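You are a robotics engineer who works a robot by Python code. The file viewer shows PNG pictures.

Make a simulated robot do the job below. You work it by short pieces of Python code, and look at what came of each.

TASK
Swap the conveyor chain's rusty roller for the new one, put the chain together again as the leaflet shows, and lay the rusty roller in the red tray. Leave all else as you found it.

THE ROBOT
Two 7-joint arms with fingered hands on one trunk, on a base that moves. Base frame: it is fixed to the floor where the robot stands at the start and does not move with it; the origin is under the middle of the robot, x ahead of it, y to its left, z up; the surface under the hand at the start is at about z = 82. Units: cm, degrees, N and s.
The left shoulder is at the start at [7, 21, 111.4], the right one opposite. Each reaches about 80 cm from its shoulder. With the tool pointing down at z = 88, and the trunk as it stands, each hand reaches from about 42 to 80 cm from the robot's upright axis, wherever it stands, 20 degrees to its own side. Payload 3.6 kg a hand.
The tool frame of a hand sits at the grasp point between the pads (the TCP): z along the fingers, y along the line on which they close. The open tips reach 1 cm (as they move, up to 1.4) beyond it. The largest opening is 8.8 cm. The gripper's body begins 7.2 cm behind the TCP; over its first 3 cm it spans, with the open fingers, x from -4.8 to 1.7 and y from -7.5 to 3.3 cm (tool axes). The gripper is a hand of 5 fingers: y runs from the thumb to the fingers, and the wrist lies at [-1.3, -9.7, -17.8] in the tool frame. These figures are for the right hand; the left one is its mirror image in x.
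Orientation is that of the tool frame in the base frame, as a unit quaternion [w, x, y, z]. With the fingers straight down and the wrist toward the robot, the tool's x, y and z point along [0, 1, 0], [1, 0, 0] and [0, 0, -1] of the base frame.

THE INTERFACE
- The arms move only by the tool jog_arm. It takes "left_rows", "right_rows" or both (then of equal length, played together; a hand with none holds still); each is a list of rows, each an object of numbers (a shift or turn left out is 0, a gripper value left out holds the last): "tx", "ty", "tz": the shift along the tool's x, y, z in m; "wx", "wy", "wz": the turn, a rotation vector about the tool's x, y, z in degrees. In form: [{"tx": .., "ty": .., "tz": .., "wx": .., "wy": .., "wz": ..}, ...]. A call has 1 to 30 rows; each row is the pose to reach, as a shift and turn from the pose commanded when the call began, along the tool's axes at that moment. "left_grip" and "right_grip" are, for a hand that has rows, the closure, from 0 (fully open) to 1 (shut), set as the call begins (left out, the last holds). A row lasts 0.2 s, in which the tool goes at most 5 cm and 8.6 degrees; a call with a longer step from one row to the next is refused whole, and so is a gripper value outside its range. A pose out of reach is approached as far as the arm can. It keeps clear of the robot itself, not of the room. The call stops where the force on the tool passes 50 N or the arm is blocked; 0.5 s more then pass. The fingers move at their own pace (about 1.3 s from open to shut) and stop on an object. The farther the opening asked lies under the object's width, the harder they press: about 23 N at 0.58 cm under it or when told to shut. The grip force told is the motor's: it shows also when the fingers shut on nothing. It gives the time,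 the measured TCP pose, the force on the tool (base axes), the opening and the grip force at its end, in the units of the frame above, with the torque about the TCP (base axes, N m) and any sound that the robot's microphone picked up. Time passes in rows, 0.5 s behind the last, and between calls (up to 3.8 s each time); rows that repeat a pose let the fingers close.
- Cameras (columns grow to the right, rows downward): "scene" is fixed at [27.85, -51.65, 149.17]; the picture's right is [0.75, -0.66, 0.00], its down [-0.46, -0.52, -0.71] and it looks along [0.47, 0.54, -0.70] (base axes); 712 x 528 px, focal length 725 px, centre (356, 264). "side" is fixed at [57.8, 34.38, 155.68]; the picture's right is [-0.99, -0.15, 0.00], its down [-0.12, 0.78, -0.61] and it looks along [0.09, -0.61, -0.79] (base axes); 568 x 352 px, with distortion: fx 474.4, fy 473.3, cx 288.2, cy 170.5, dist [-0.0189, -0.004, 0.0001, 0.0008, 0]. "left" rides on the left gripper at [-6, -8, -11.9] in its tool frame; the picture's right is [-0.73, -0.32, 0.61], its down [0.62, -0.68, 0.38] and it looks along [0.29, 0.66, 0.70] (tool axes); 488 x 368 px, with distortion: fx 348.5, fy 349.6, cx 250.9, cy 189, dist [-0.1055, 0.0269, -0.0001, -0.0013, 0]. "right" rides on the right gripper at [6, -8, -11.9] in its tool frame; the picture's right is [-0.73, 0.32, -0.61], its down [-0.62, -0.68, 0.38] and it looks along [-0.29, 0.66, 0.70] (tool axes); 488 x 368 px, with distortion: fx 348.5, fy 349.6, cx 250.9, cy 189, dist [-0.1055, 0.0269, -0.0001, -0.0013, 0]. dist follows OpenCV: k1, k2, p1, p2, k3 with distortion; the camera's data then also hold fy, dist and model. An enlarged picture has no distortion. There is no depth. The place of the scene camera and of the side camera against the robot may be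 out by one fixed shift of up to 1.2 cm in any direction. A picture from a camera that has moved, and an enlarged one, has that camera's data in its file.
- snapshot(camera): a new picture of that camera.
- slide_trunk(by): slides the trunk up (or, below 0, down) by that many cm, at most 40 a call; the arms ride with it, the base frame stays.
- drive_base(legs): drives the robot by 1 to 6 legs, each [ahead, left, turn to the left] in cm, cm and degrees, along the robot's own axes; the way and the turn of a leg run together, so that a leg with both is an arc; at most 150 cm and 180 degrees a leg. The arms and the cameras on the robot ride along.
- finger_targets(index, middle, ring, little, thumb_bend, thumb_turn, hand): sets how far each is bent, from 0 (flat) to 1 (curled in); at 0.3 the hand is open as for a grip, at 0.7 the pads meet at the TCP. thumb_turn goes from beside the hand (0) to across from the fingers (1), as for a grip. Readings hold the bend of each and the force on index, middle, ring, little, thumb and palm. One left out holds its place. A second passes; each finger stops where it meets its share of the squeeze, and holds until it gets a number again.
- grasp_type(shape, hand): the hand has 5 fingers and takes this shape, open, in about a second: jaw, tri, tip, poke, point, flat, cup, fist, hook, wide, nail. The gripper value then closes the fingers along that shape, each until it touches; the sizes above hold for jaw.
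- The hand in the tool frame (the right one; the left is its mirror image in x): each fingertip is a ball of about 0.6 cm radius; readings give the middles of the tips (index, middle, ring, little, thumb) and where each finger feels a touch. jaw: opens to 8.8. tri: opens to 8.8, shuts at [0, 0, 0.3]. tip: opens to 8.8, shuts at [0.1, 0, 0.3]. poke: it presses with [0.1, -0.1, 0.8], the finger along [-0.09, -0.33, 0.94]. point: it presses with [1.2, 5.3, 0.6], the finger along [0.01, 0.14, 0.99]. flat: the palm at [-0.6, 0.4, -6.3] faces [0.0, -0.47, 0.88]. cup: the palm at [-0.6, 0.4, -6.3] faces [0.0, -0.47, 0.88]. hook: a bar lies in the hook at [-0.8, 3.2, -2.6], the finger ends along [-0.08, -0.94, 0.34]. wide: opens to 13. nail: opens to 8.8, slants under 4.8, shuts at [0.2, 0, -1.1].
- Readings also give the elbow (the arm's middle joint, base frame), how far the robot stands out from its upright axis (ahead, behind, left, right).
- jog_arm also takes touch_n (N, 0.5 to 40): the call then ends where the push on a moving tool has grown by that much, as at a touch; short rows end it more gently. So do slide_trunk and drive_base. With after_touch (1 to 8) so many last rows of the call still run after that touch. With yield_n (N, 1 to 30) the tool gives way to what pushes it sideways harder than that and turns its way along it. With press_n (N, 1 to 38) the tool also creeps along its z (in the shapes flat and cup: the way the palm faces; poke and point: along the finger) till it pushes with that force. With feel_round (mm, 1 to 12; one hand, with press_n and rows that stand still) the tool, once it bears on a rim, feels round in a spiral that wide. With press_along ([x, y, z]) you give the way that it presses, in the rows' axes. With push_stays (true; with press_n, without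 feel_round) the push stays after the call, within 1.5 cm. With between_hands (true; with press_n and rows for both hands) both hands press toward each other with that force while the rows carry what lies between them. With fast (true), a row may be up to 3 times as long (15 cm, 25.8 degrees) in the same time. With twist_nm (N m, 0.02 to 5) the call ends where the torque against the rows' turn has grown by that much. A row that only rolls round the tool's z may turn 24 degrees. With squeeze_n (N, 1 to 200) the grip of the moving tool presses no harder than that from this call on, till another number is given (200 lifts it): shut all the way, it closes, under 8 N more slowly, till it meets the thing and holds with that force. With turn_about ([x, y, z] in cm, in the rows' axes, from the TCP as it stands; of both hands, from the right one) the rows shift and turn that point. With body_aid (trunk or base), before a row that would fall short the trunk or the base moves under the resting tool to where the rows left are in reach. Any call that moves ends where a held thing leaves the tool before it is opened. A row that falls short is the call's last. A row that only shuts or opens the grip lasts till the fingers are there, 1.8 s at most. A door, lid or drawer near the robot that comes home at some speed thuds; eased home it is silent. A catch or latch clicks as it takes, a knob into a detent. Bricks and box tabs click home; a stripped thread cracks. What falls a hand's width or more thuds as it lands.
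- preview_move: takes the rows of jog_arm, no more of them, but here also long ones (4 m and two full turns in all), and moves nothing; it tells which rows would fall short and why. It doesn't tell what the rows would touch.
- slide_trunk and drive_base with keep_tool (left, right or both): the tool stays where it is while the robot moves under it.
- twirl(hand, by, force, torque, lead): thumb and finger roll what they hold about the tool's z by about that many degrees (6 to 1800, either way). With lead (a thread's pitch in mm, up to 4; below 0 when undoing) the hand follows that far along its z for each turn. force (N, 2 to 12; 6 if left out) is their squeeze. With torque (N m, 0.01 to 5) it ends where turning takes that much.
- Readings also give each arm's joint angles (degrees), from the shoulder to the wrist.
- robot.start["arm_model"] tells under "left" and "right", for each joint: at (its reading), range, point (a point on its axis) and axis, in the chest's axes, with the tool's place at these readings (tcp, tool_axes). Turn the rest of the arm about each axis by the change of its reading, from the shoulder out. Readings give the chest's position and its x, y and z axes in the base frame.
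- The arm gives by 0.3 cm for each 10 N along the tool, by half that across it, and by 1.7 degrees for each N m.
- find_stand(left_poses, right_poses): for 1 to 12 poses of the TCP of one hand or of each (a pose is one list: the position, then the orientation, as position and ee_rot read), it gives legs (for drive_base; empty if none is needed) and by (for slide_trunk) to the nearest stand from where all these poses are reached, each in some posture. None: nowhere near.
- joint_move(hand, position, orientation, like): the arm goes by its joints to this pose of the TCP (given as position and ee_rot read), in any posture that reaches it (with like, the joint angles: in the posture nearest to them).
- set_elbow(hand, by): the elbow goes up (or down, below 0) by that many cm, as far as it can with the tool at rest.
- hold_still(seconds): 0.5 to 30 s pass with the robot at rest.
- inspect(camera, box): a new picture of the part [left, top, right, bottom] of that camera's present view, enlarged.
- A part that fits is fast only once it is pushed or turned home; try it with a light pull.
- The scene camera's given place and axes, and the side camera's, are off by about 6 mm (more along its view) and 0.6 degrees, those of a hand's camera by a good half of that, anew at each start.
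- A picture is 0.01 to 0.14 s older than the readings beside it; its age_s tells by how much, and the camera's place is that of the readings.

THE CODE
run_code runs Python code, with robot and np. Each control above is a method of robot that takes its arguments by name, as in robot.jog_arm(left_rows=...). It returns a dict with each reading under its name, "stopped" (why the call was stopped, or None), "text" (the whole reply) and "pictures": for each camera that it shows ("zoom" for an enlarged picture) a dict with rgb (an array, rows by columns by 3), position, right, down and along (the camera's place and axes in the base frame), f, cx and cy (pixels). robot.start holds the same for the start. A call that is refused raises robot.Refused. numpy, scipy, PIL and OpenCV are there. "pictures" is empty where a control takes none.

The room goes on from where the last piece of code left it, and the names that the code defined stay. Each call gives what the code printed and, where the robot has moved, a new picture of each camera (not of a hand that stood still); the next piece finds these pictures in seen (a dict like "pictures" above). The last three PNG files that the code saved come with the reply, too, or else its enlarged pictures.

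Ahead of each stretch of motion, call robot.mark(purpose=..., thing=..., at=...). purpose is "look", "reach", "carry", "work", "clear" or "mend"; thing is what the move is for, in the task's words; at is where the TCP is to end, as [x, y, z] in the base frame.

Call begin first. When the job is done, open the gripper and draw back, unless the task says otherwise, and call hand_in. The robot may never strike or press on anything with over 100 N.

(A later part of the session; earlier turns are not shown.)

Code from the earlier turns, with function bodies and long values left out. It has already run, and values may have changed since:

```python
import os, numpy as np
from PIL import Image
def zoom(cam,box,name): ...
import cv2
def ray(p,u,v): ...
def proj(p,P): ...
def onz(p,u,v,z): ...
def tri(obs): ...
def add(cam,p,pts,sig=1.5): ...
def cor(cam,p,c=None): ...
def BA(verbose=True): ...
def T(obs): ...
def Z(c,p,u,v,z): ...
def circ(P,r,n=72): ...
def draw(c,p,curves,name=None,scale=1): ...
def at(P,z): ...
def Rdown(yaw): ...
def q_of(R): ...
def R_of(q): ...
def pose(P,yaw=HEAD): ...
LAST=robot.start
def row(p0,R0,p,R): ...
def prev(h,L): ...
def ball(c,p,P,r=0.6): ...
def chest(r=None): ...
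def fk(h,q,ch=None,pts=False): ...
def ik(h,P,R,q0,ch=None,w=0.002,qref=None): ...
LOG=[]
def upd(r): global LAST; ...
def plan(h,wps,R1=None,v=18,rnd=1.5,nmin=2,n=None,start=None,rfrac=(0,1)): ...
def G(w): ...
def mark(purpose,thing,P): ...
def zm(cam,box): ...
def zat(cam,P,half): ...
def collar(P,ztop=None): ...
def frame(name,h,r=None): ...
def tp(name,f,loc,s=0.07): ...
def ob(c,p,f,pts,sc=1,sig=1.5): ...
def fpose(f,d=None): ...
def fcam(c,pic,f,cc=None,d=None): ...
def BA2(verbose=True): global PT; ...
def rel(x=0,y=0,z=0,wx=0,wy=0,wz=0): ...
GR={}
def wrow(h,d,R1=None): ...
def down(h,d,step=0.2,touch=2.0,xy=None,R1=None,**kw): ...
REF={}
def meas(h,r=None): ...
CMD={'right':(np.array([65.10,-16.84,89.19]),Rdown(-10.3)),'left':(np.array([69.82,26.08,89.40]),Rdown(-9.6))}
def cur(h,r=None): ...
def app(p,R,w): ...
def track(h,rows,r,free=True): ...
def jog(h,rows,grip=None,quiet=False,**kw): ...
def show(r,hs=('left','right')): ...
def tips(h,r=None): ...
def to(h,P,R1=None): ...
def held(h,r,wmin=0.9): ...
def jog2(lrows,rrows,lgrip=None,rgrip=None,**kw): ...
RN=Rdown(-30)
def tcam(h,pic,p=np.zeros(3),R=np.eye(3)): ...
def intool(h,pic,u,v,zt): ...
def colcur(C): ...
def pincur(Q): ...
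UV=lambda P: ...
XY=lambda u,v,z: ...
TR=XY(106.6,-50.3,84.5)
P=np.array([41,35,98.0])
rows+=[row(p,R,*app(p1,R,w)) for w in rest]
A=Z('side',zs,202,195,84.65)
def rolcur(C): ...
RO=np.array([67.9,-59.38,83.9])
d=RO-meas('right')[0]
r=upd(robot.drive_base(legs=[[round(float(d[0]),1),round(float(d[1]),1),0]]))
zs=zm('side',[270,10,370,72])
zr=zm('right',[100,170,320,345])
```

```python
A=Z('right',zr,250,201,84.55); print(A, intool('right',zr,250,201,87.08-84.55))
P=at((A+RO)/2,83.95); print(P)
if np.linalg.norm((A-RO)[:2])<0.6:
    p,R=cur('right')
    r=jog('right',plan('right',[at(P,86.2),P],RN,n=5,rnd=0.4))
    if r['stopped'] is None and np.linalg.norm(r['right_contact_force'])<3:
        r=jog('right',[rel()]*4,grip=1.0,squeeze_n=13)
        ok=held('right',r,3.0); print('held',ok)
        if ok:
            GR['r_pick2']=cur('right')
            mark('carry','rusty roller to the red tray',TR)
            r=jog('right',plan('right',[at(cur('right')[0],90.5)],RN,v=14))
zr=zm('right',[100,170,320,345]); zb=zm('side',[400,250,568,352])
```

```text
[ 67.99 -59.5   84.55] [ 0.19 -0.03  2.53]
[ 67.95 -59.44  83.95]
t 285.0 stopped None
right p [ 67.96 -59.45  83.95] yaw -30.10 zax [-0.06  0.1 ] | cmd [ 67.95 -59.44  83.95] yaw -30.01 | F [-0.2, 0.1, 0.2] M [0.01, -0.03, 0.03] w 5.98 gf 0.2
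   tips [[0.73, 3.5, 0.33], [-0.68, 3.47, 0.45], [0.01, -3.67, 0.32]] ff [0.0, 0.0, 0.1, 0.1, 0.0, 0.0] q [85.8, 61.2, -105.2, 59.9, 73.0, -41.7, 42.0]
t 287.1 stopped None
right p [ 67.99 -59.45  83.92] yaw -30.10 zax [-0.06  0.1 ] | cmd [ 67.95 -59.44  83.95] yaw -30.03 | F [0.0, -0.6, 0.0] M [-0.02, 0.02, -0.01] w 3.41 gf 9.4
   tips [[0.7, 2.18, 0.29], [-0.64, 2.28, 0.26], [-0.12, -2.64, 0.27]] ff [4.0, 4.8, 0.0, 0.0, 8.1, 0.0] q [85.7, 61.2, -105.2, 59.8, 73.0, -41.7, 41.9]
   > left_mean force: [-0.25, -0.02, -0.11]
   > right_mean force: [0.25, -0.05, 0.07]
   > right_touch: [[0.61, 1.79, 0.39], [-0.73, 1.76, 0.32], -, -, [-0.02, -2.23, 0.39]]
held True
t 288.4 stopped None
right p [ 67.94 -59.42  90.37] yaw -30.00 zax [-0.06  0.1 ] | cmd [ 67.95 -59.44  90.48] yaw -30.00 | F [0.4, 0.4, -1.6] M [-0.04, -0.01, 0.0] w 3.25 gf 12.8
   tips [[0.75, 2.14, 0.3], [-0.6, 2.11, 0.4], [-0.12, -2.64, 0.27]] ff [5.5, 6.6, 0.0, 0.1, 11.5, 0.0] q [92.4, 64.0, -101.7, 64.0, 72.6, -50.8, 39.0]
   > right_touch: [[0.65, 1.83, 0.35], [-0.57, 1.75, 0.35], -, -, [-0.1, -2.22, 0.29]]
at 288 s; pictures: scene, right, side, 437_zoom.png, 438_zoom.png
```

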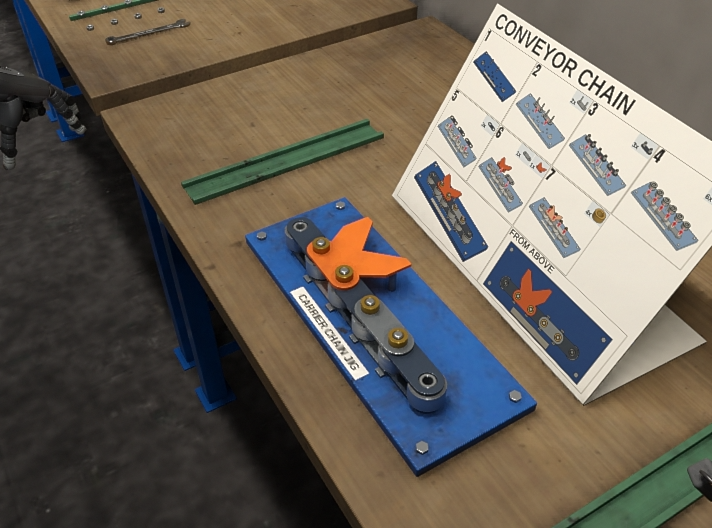

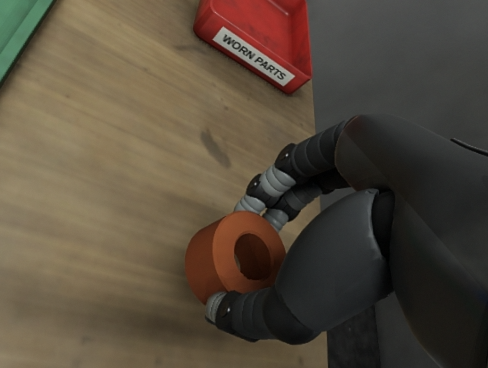

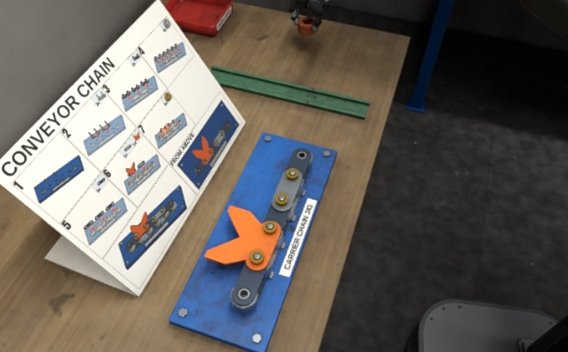

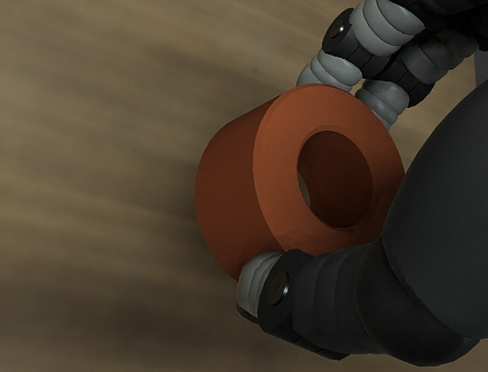

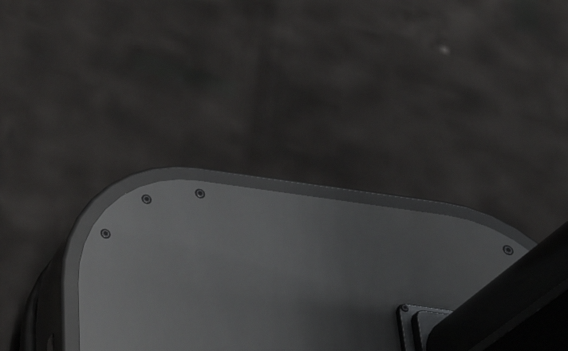

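```python
bx,by,bh=LAST['robot x, y, heading']; R2=lambda a:np.array([[np.cos(np.radians(a)),-np.sin(np.radians(a))],[np.sin(np.radians(a)),np.cos(np.radians(a))]])
relp=R2(-bh)@(meas('right')[0][:2]-[bx,by]); th=10.0
goal=TR[:2]-R2(bh+th)@relp; dw=goal-[bx,by]; leg=R2(-(bh+th/2))@dw
print(goal,UV(np.r_[goal,0]),leg)
mark('carry','rusty roller to the red tray',TR)
r=upd(robot.drive_base(legs=[[round(float(leg[0]),1),round(float(leg[1]),1),th]]))
for h in ('left','right'): CMD[h]=meas(h,r)
show(r); print(r['robot x, y, heading'], UV(meas('right')[0]))
zt2=zm('side',[140,0,260,74])
```

```text
[ 26.52 -24.93] [ 30.5 -19.9   0. ] [ 17.93 -21.73]
t 290.8 stopped None
left p [60.83 16.28 97.96] yaw 22.18 zax [-0.16 -0.03] | cmd [60.83 16.28 97.96] yaw 22.18 | F [0.3, 0.6, 0.7] M [0.0, 0.01, -0.03] w 8.27 gf 0.0
   tips [[-0.7, 4.94, 0.32], [0.68, 5.01, 0.25], [0.02, -4.98, 0.15]] ff [0.0, 0.0, 0.1, 0.1, 0.0, 0.0] q [100.9, 93.6, -92.0, 136.6, 65.3, -75.5, 57.6]
right p [ 96.33 -67.87  90.3 ] yaw -19.95 zax [0. 0.] | cmd [ 96.33 -67.87  90.3 ] yaw -19.95 | F [0.4, -0.1, -2.6] M [0.01, 0.01, 0.01] w 3.2 gf 12.9
   tips [[0.75, 2.14, 0.3], [-0.6, 2.11, 0.4], [-0.12, -2.64, 0.27]] ff [5.8, 7.1, 0.0, 0.0, 12.1, 0.0] q [92.3, 63.8, -101.7, 63.6, 72.8, -50.8, 38.8]
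   > right_touch: [[0.63, 1.81, 0.35], [-0.64, 1.79, 0.33], -, -, [-0.12, -2.17, 0.32]]
[26.46, -25.25, 10.0] [106.7 -50.1  90.3]
at 291 s; pictures: scene, right, left, side, 441_zoom.png
```

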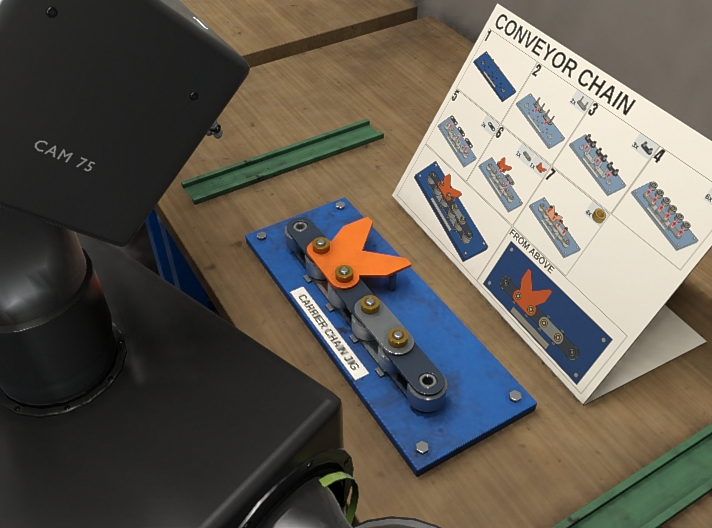

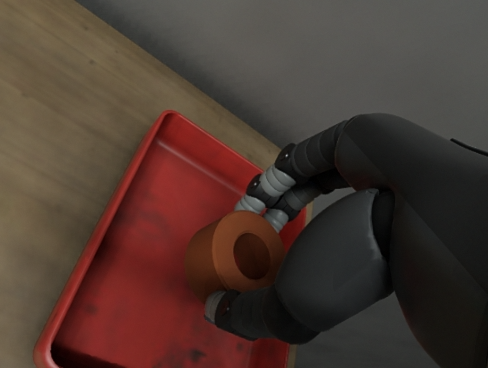

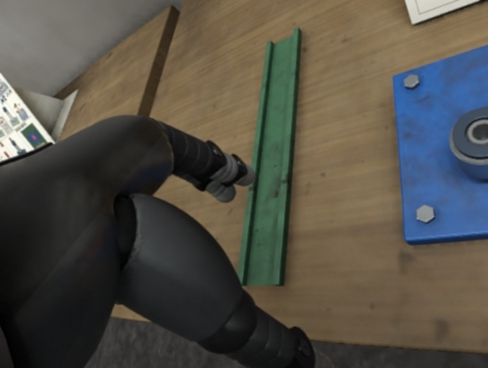

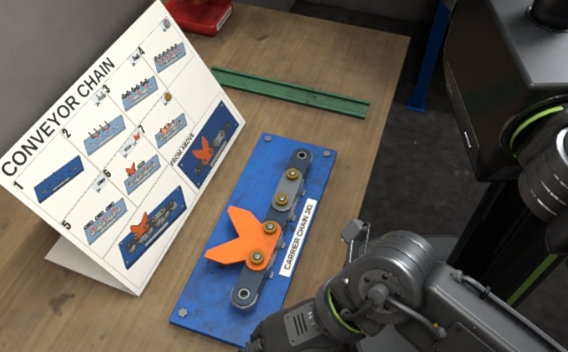

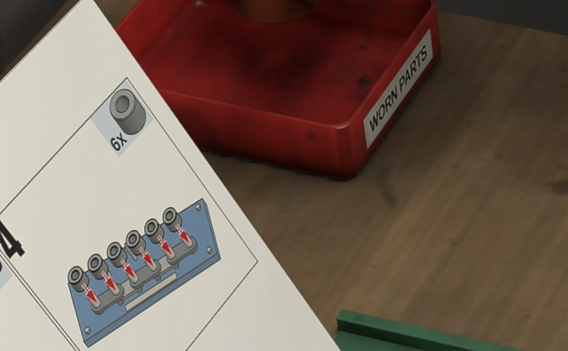

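```python
pr=seen['right']
a=UV(Z('right',pr,168,110,85.7)); b=UV(Z('right',pr,36,358,85.7)); print(a,b)
if abs(a[0]-115.4)<1.5 and abs(a[1]+44.5)<1.5:
    p,R=cur('right'); P=XY(107.2,-50.4,85.3)
    r=jog('right',plan('right',[P],R,v=12))
    if r['stopped'] is None and abs(r['right_contact_force'][2]+1.8)<2.5:
        r=down('right',1.6,step=0.2,touch=2.5)
zt2=zm('side',[140,0,260,74]); zr=zm('right',[60,120,340,368])
```

```text
[116.  -45.1  85.7] [101.  -44.8  85.7]
t 292.0 stopped None
right p [ 96.73 -68.35  85.54] yaw -19.95 zax [0. 0.] | cmd [ 96.78 -68.31  85.34] yaw -19.95 | F [0.0, -0.4, -1.7] M [-0.04, -0.01, 0.0] w 3.2 gf 12.8
   tips [[0.75, 2.14, 0.3], [-0.6, 2.11, 0.4], [0.0, -2.55, 0.24]] ff [5.8, 7.1, 0.0, 0.0, 12.1, 0.1] q [85.5, 61.2, -101.4, 58.5, 73.4, -44.2, 38.8]
   > right_touch: [[0.55, 1.78, 0.32], [-0.63, 1.85, 0.37], -, -, [-0.09, -2.21, 0.28]]
t 294.0 stopped stopped in row 8 (right hand): the force on the tool changed by as much as was asked; the commanded pose now lies on the row's line, as far along as the tool got
right p [ 96.71 -68.37  84.38] yaw -19.95 zax [ 0.07 -0.09] | cmd [ 96.78 -68.31  84.38] yaw -19.95 | F [-0.5, -0.2, -1.7] M [0.02, -0.03, 0.02] w 3.19 gf 13.3
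   tips [[0.75, 2.14, 0.3], [-0.74, 2.27, 0.27], [-0.03, -2.56, 0.16]] ff [5.7, 7.4, 0.0, 0.1, 12.5, 0.1] q [83.9, 60.7, -101.1, 57.7, 73.1, -42.9, 39.2]
   > right_touch: [[0.61, 1.74, 0.35], [-0.58, 1.83, 0.29], -, -, [-0.08, -2.26, 0.22]]
at 294 s; pictures: scene, right, side, 445_zoom.png, 446_zoom.png
```

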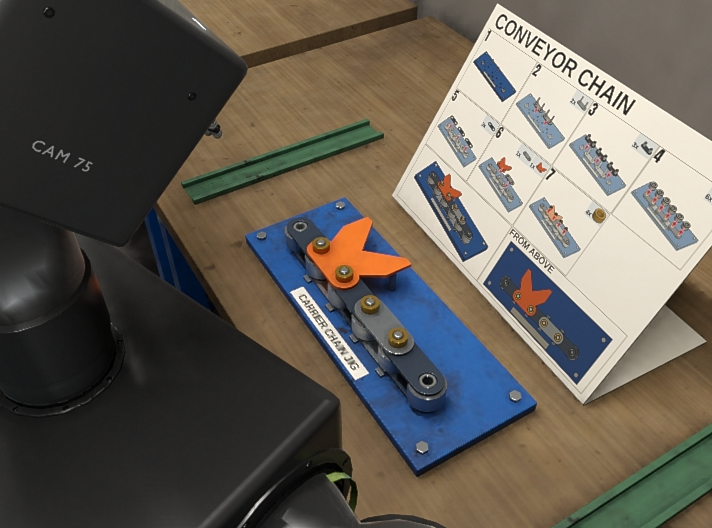

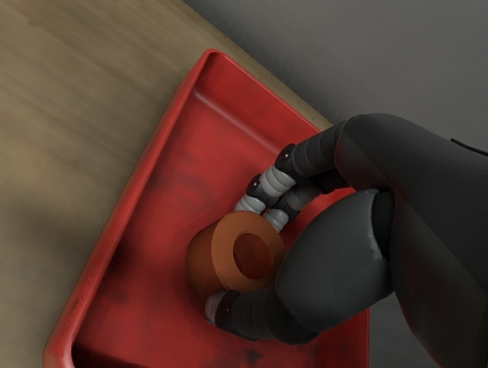

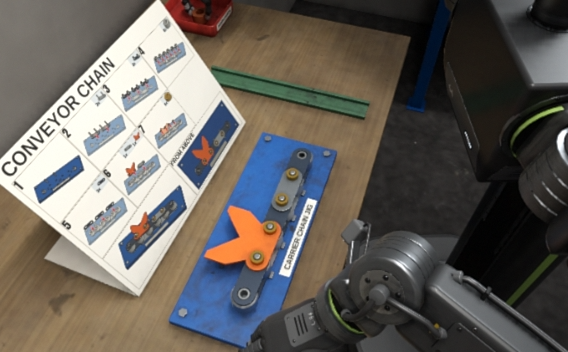

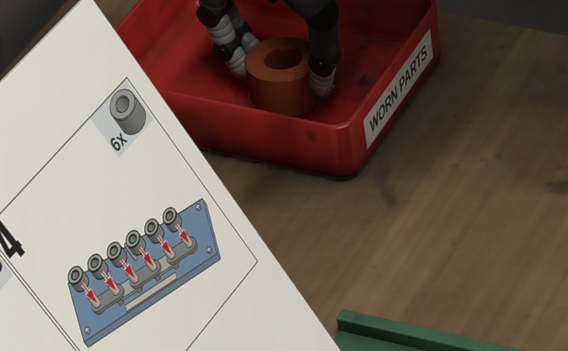

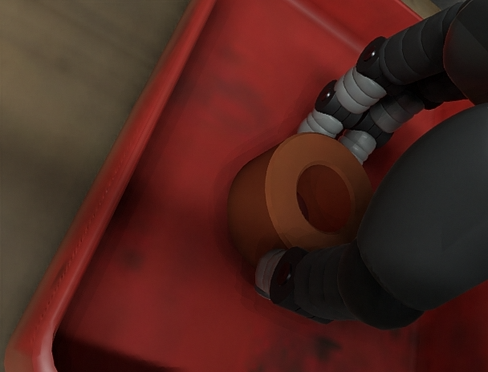

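```python
p,R=cur('right'); P=np.array([75,-60.5,99.0])
mark('clear','rusty roller',P)
p1=p-[0,0,0.1]
rows=[to('right',p1)]*3+[row(p,R,*app(p1,R,w)) for w in plan('right',[at(p,90.5)],R,v=16,start=(p1,R))]
r=jog('right',rows,grip=G(5.9),squeeze_n=200); print(r.get('heard'))
zr=zm('right',[60,120,340,368])
if r['stopped'] is None and r['right_gripper_width']>5:
    p,R=cur('right')
    r=jog('right',plan('right',[p+[-5,1.8,4.5],P],R,v=24,rnd=2),grip=0.0); print(r.get('heard'))
zt2=zm('side',[140,0,260,74]); za=zm('scene',[270,200,470,420])
```

```text
t 296.8 stopped None
right p [ 96.72 -68.34  90.4 ] yaw -19.95 zax [ 0.07 -0.09] | cmd [ 96.77 -68.31  90.48] yaw -19.95 | F [0.9, 0.6, -0.5] M [0.01, -0.03, 0.0] w 5.95 gf 0.1
   tips [[0.82, 3.51, 0.24], [-0.72, 3.59, 0.26], [0.03, -3.68, 0.27]] ff [0.0, 0.0, 0.1, 0.0, 0.0, 0.1] q [90.0, 63.0, -98.0, 61.2, 72.6, -51.2, 36.7]
None
t 299.0 stopped None
right p [ 74.87 -60.58  99.02] yaw -19.95 zax [ 0.07 -0.09] | cmd [ 74.98 -60.51  99.  ] yaw -19.95 | F [0.7, 0.3, -0.3] M [0.0, 0.0, 0.01] w 8.32 gf 0.1
   tips [[0.77, 4.92, 0.19], [-0.72, 5.01, 0.38], [0.0, -5.0, 0.15]] ff [0.1, 0.0, 0.0, 0.0, 0.0, 0.1] q [98.8, 97.0, -88.3, 127.5, 63.1, -80.4, 61.3]
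None
at 299 s; pictures: scene, right, side, 449_zoom.png, 451_zoom.png, 452_zoom.png
```

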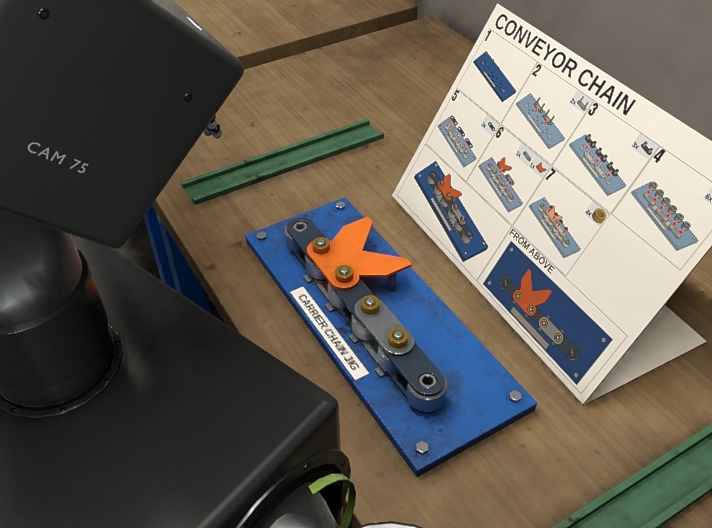

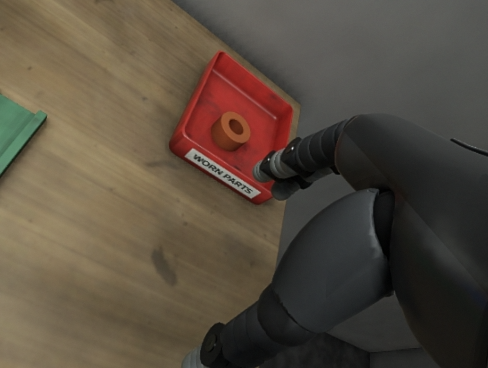

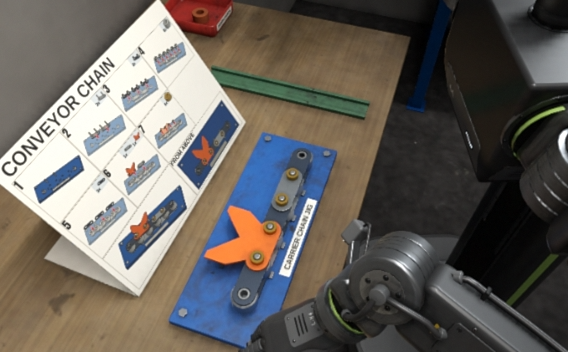

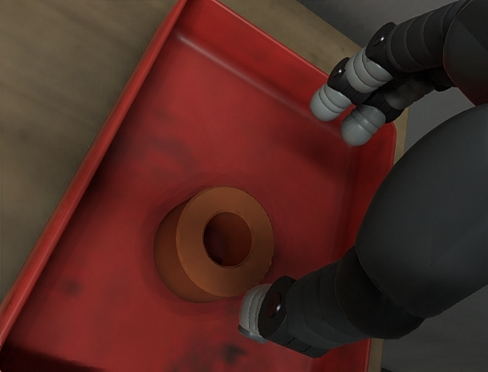

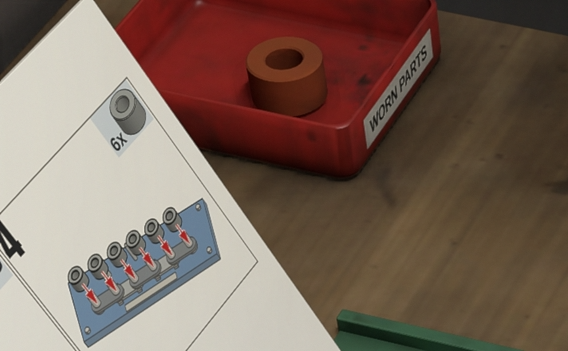

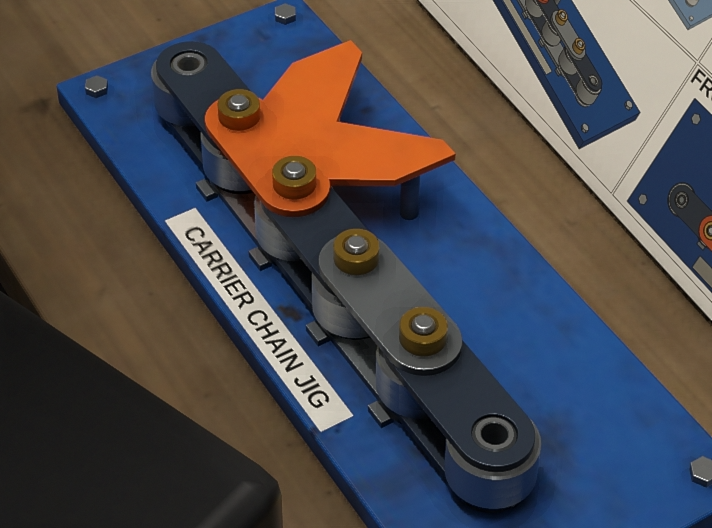

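```python
out=[]
for c,box,s in (('scene',(270,200,470,420),3),('side',(150,0,370,352),2)):
    a=robot.start['pictures'][c]['rgb']; b=robot.snapshot(camera=c)['pictures'][c]['rgb']
    d=np.clip(np.abs(cv2.GaussianBlur(a.astype(float),(0,0),0.7)-cv2.GaussianBlur(b.astype(float),(0,0),0.7)).max(2)*3,0,255).astype(np.uint8)
    cr=lambda x: cv2.resize(x[box[1]:box[3],box[0]:box[2]],None,fx=s,fy=s,interpolation=cv2.INTER_CUBIC)
    out.append(np.hstack([cr(a),cr(b),cr(np.dstack([d]*3))]))
Image.fromarray(out[0]).save('a1.png'); Image.fromarray(out[1]).save('a2.png')
print([(x['time'],x['heard']) for x in LOG if x.get('heard')])
print(max(np.linalg.norm(x[h+'_contact_force']) for x in LOG for h in ('left','right') if h+'_contact_force' in x))
```

```text
[(31.6, 'pop'), (46.4, 'pop'), (81.9, 'pop'), (108.8, 'pop'), (231.9, 'snap'), (246.5, 'snap'), (262.7, 'snap'), (276.0, 'snap')]
11.189727431890375
at 299 s; pictures: a1.png, a2.png
```

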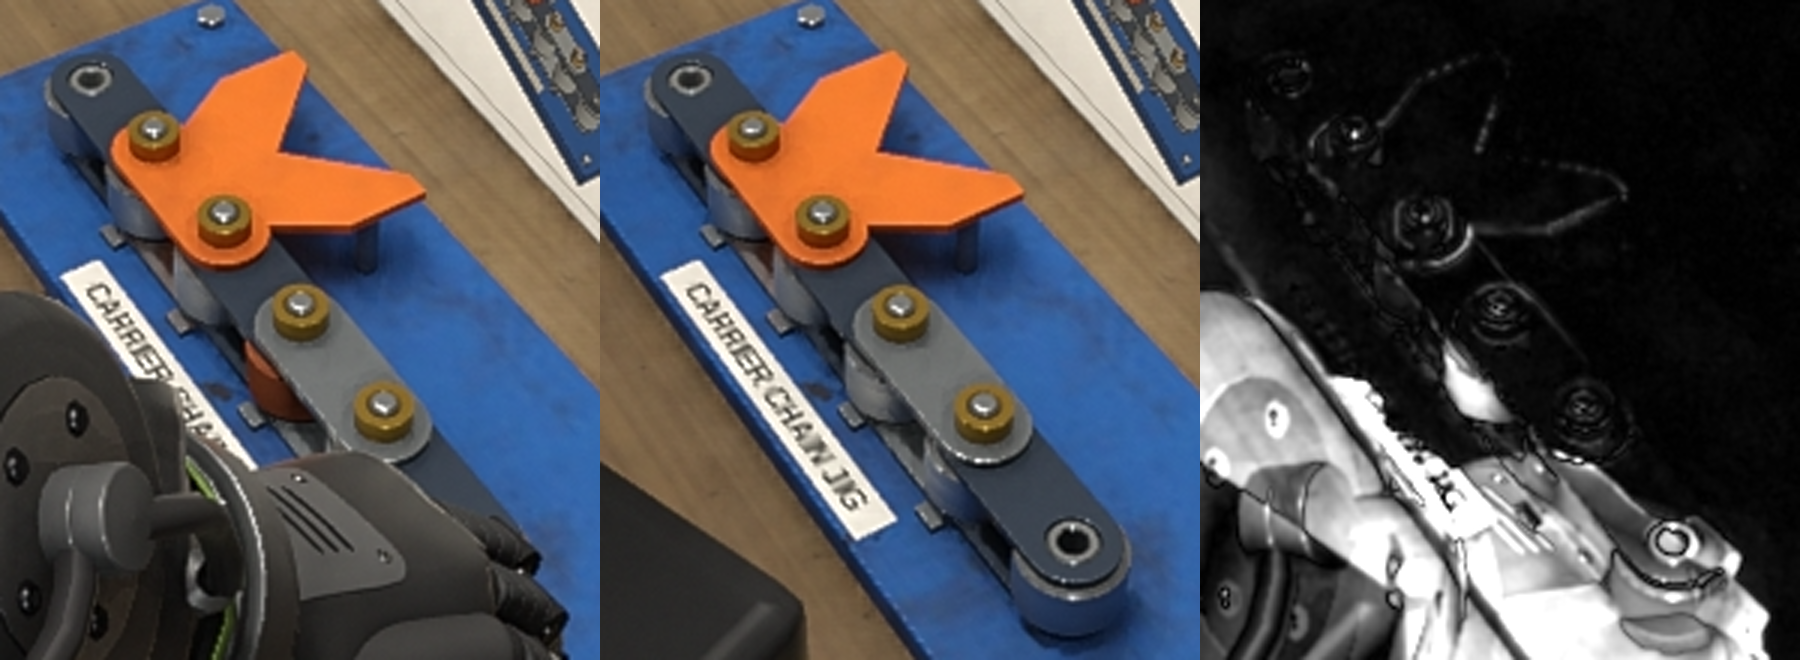

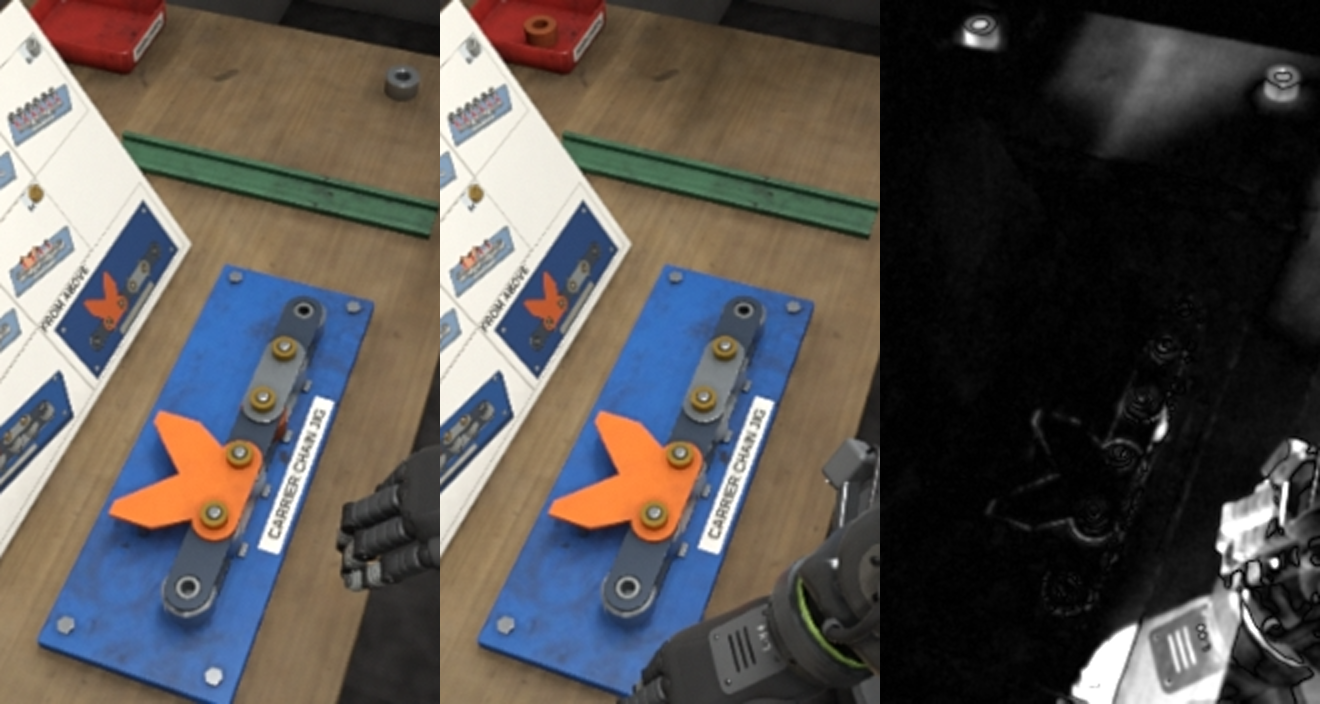

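Request:
hand_in()

```text
Handed in.
```

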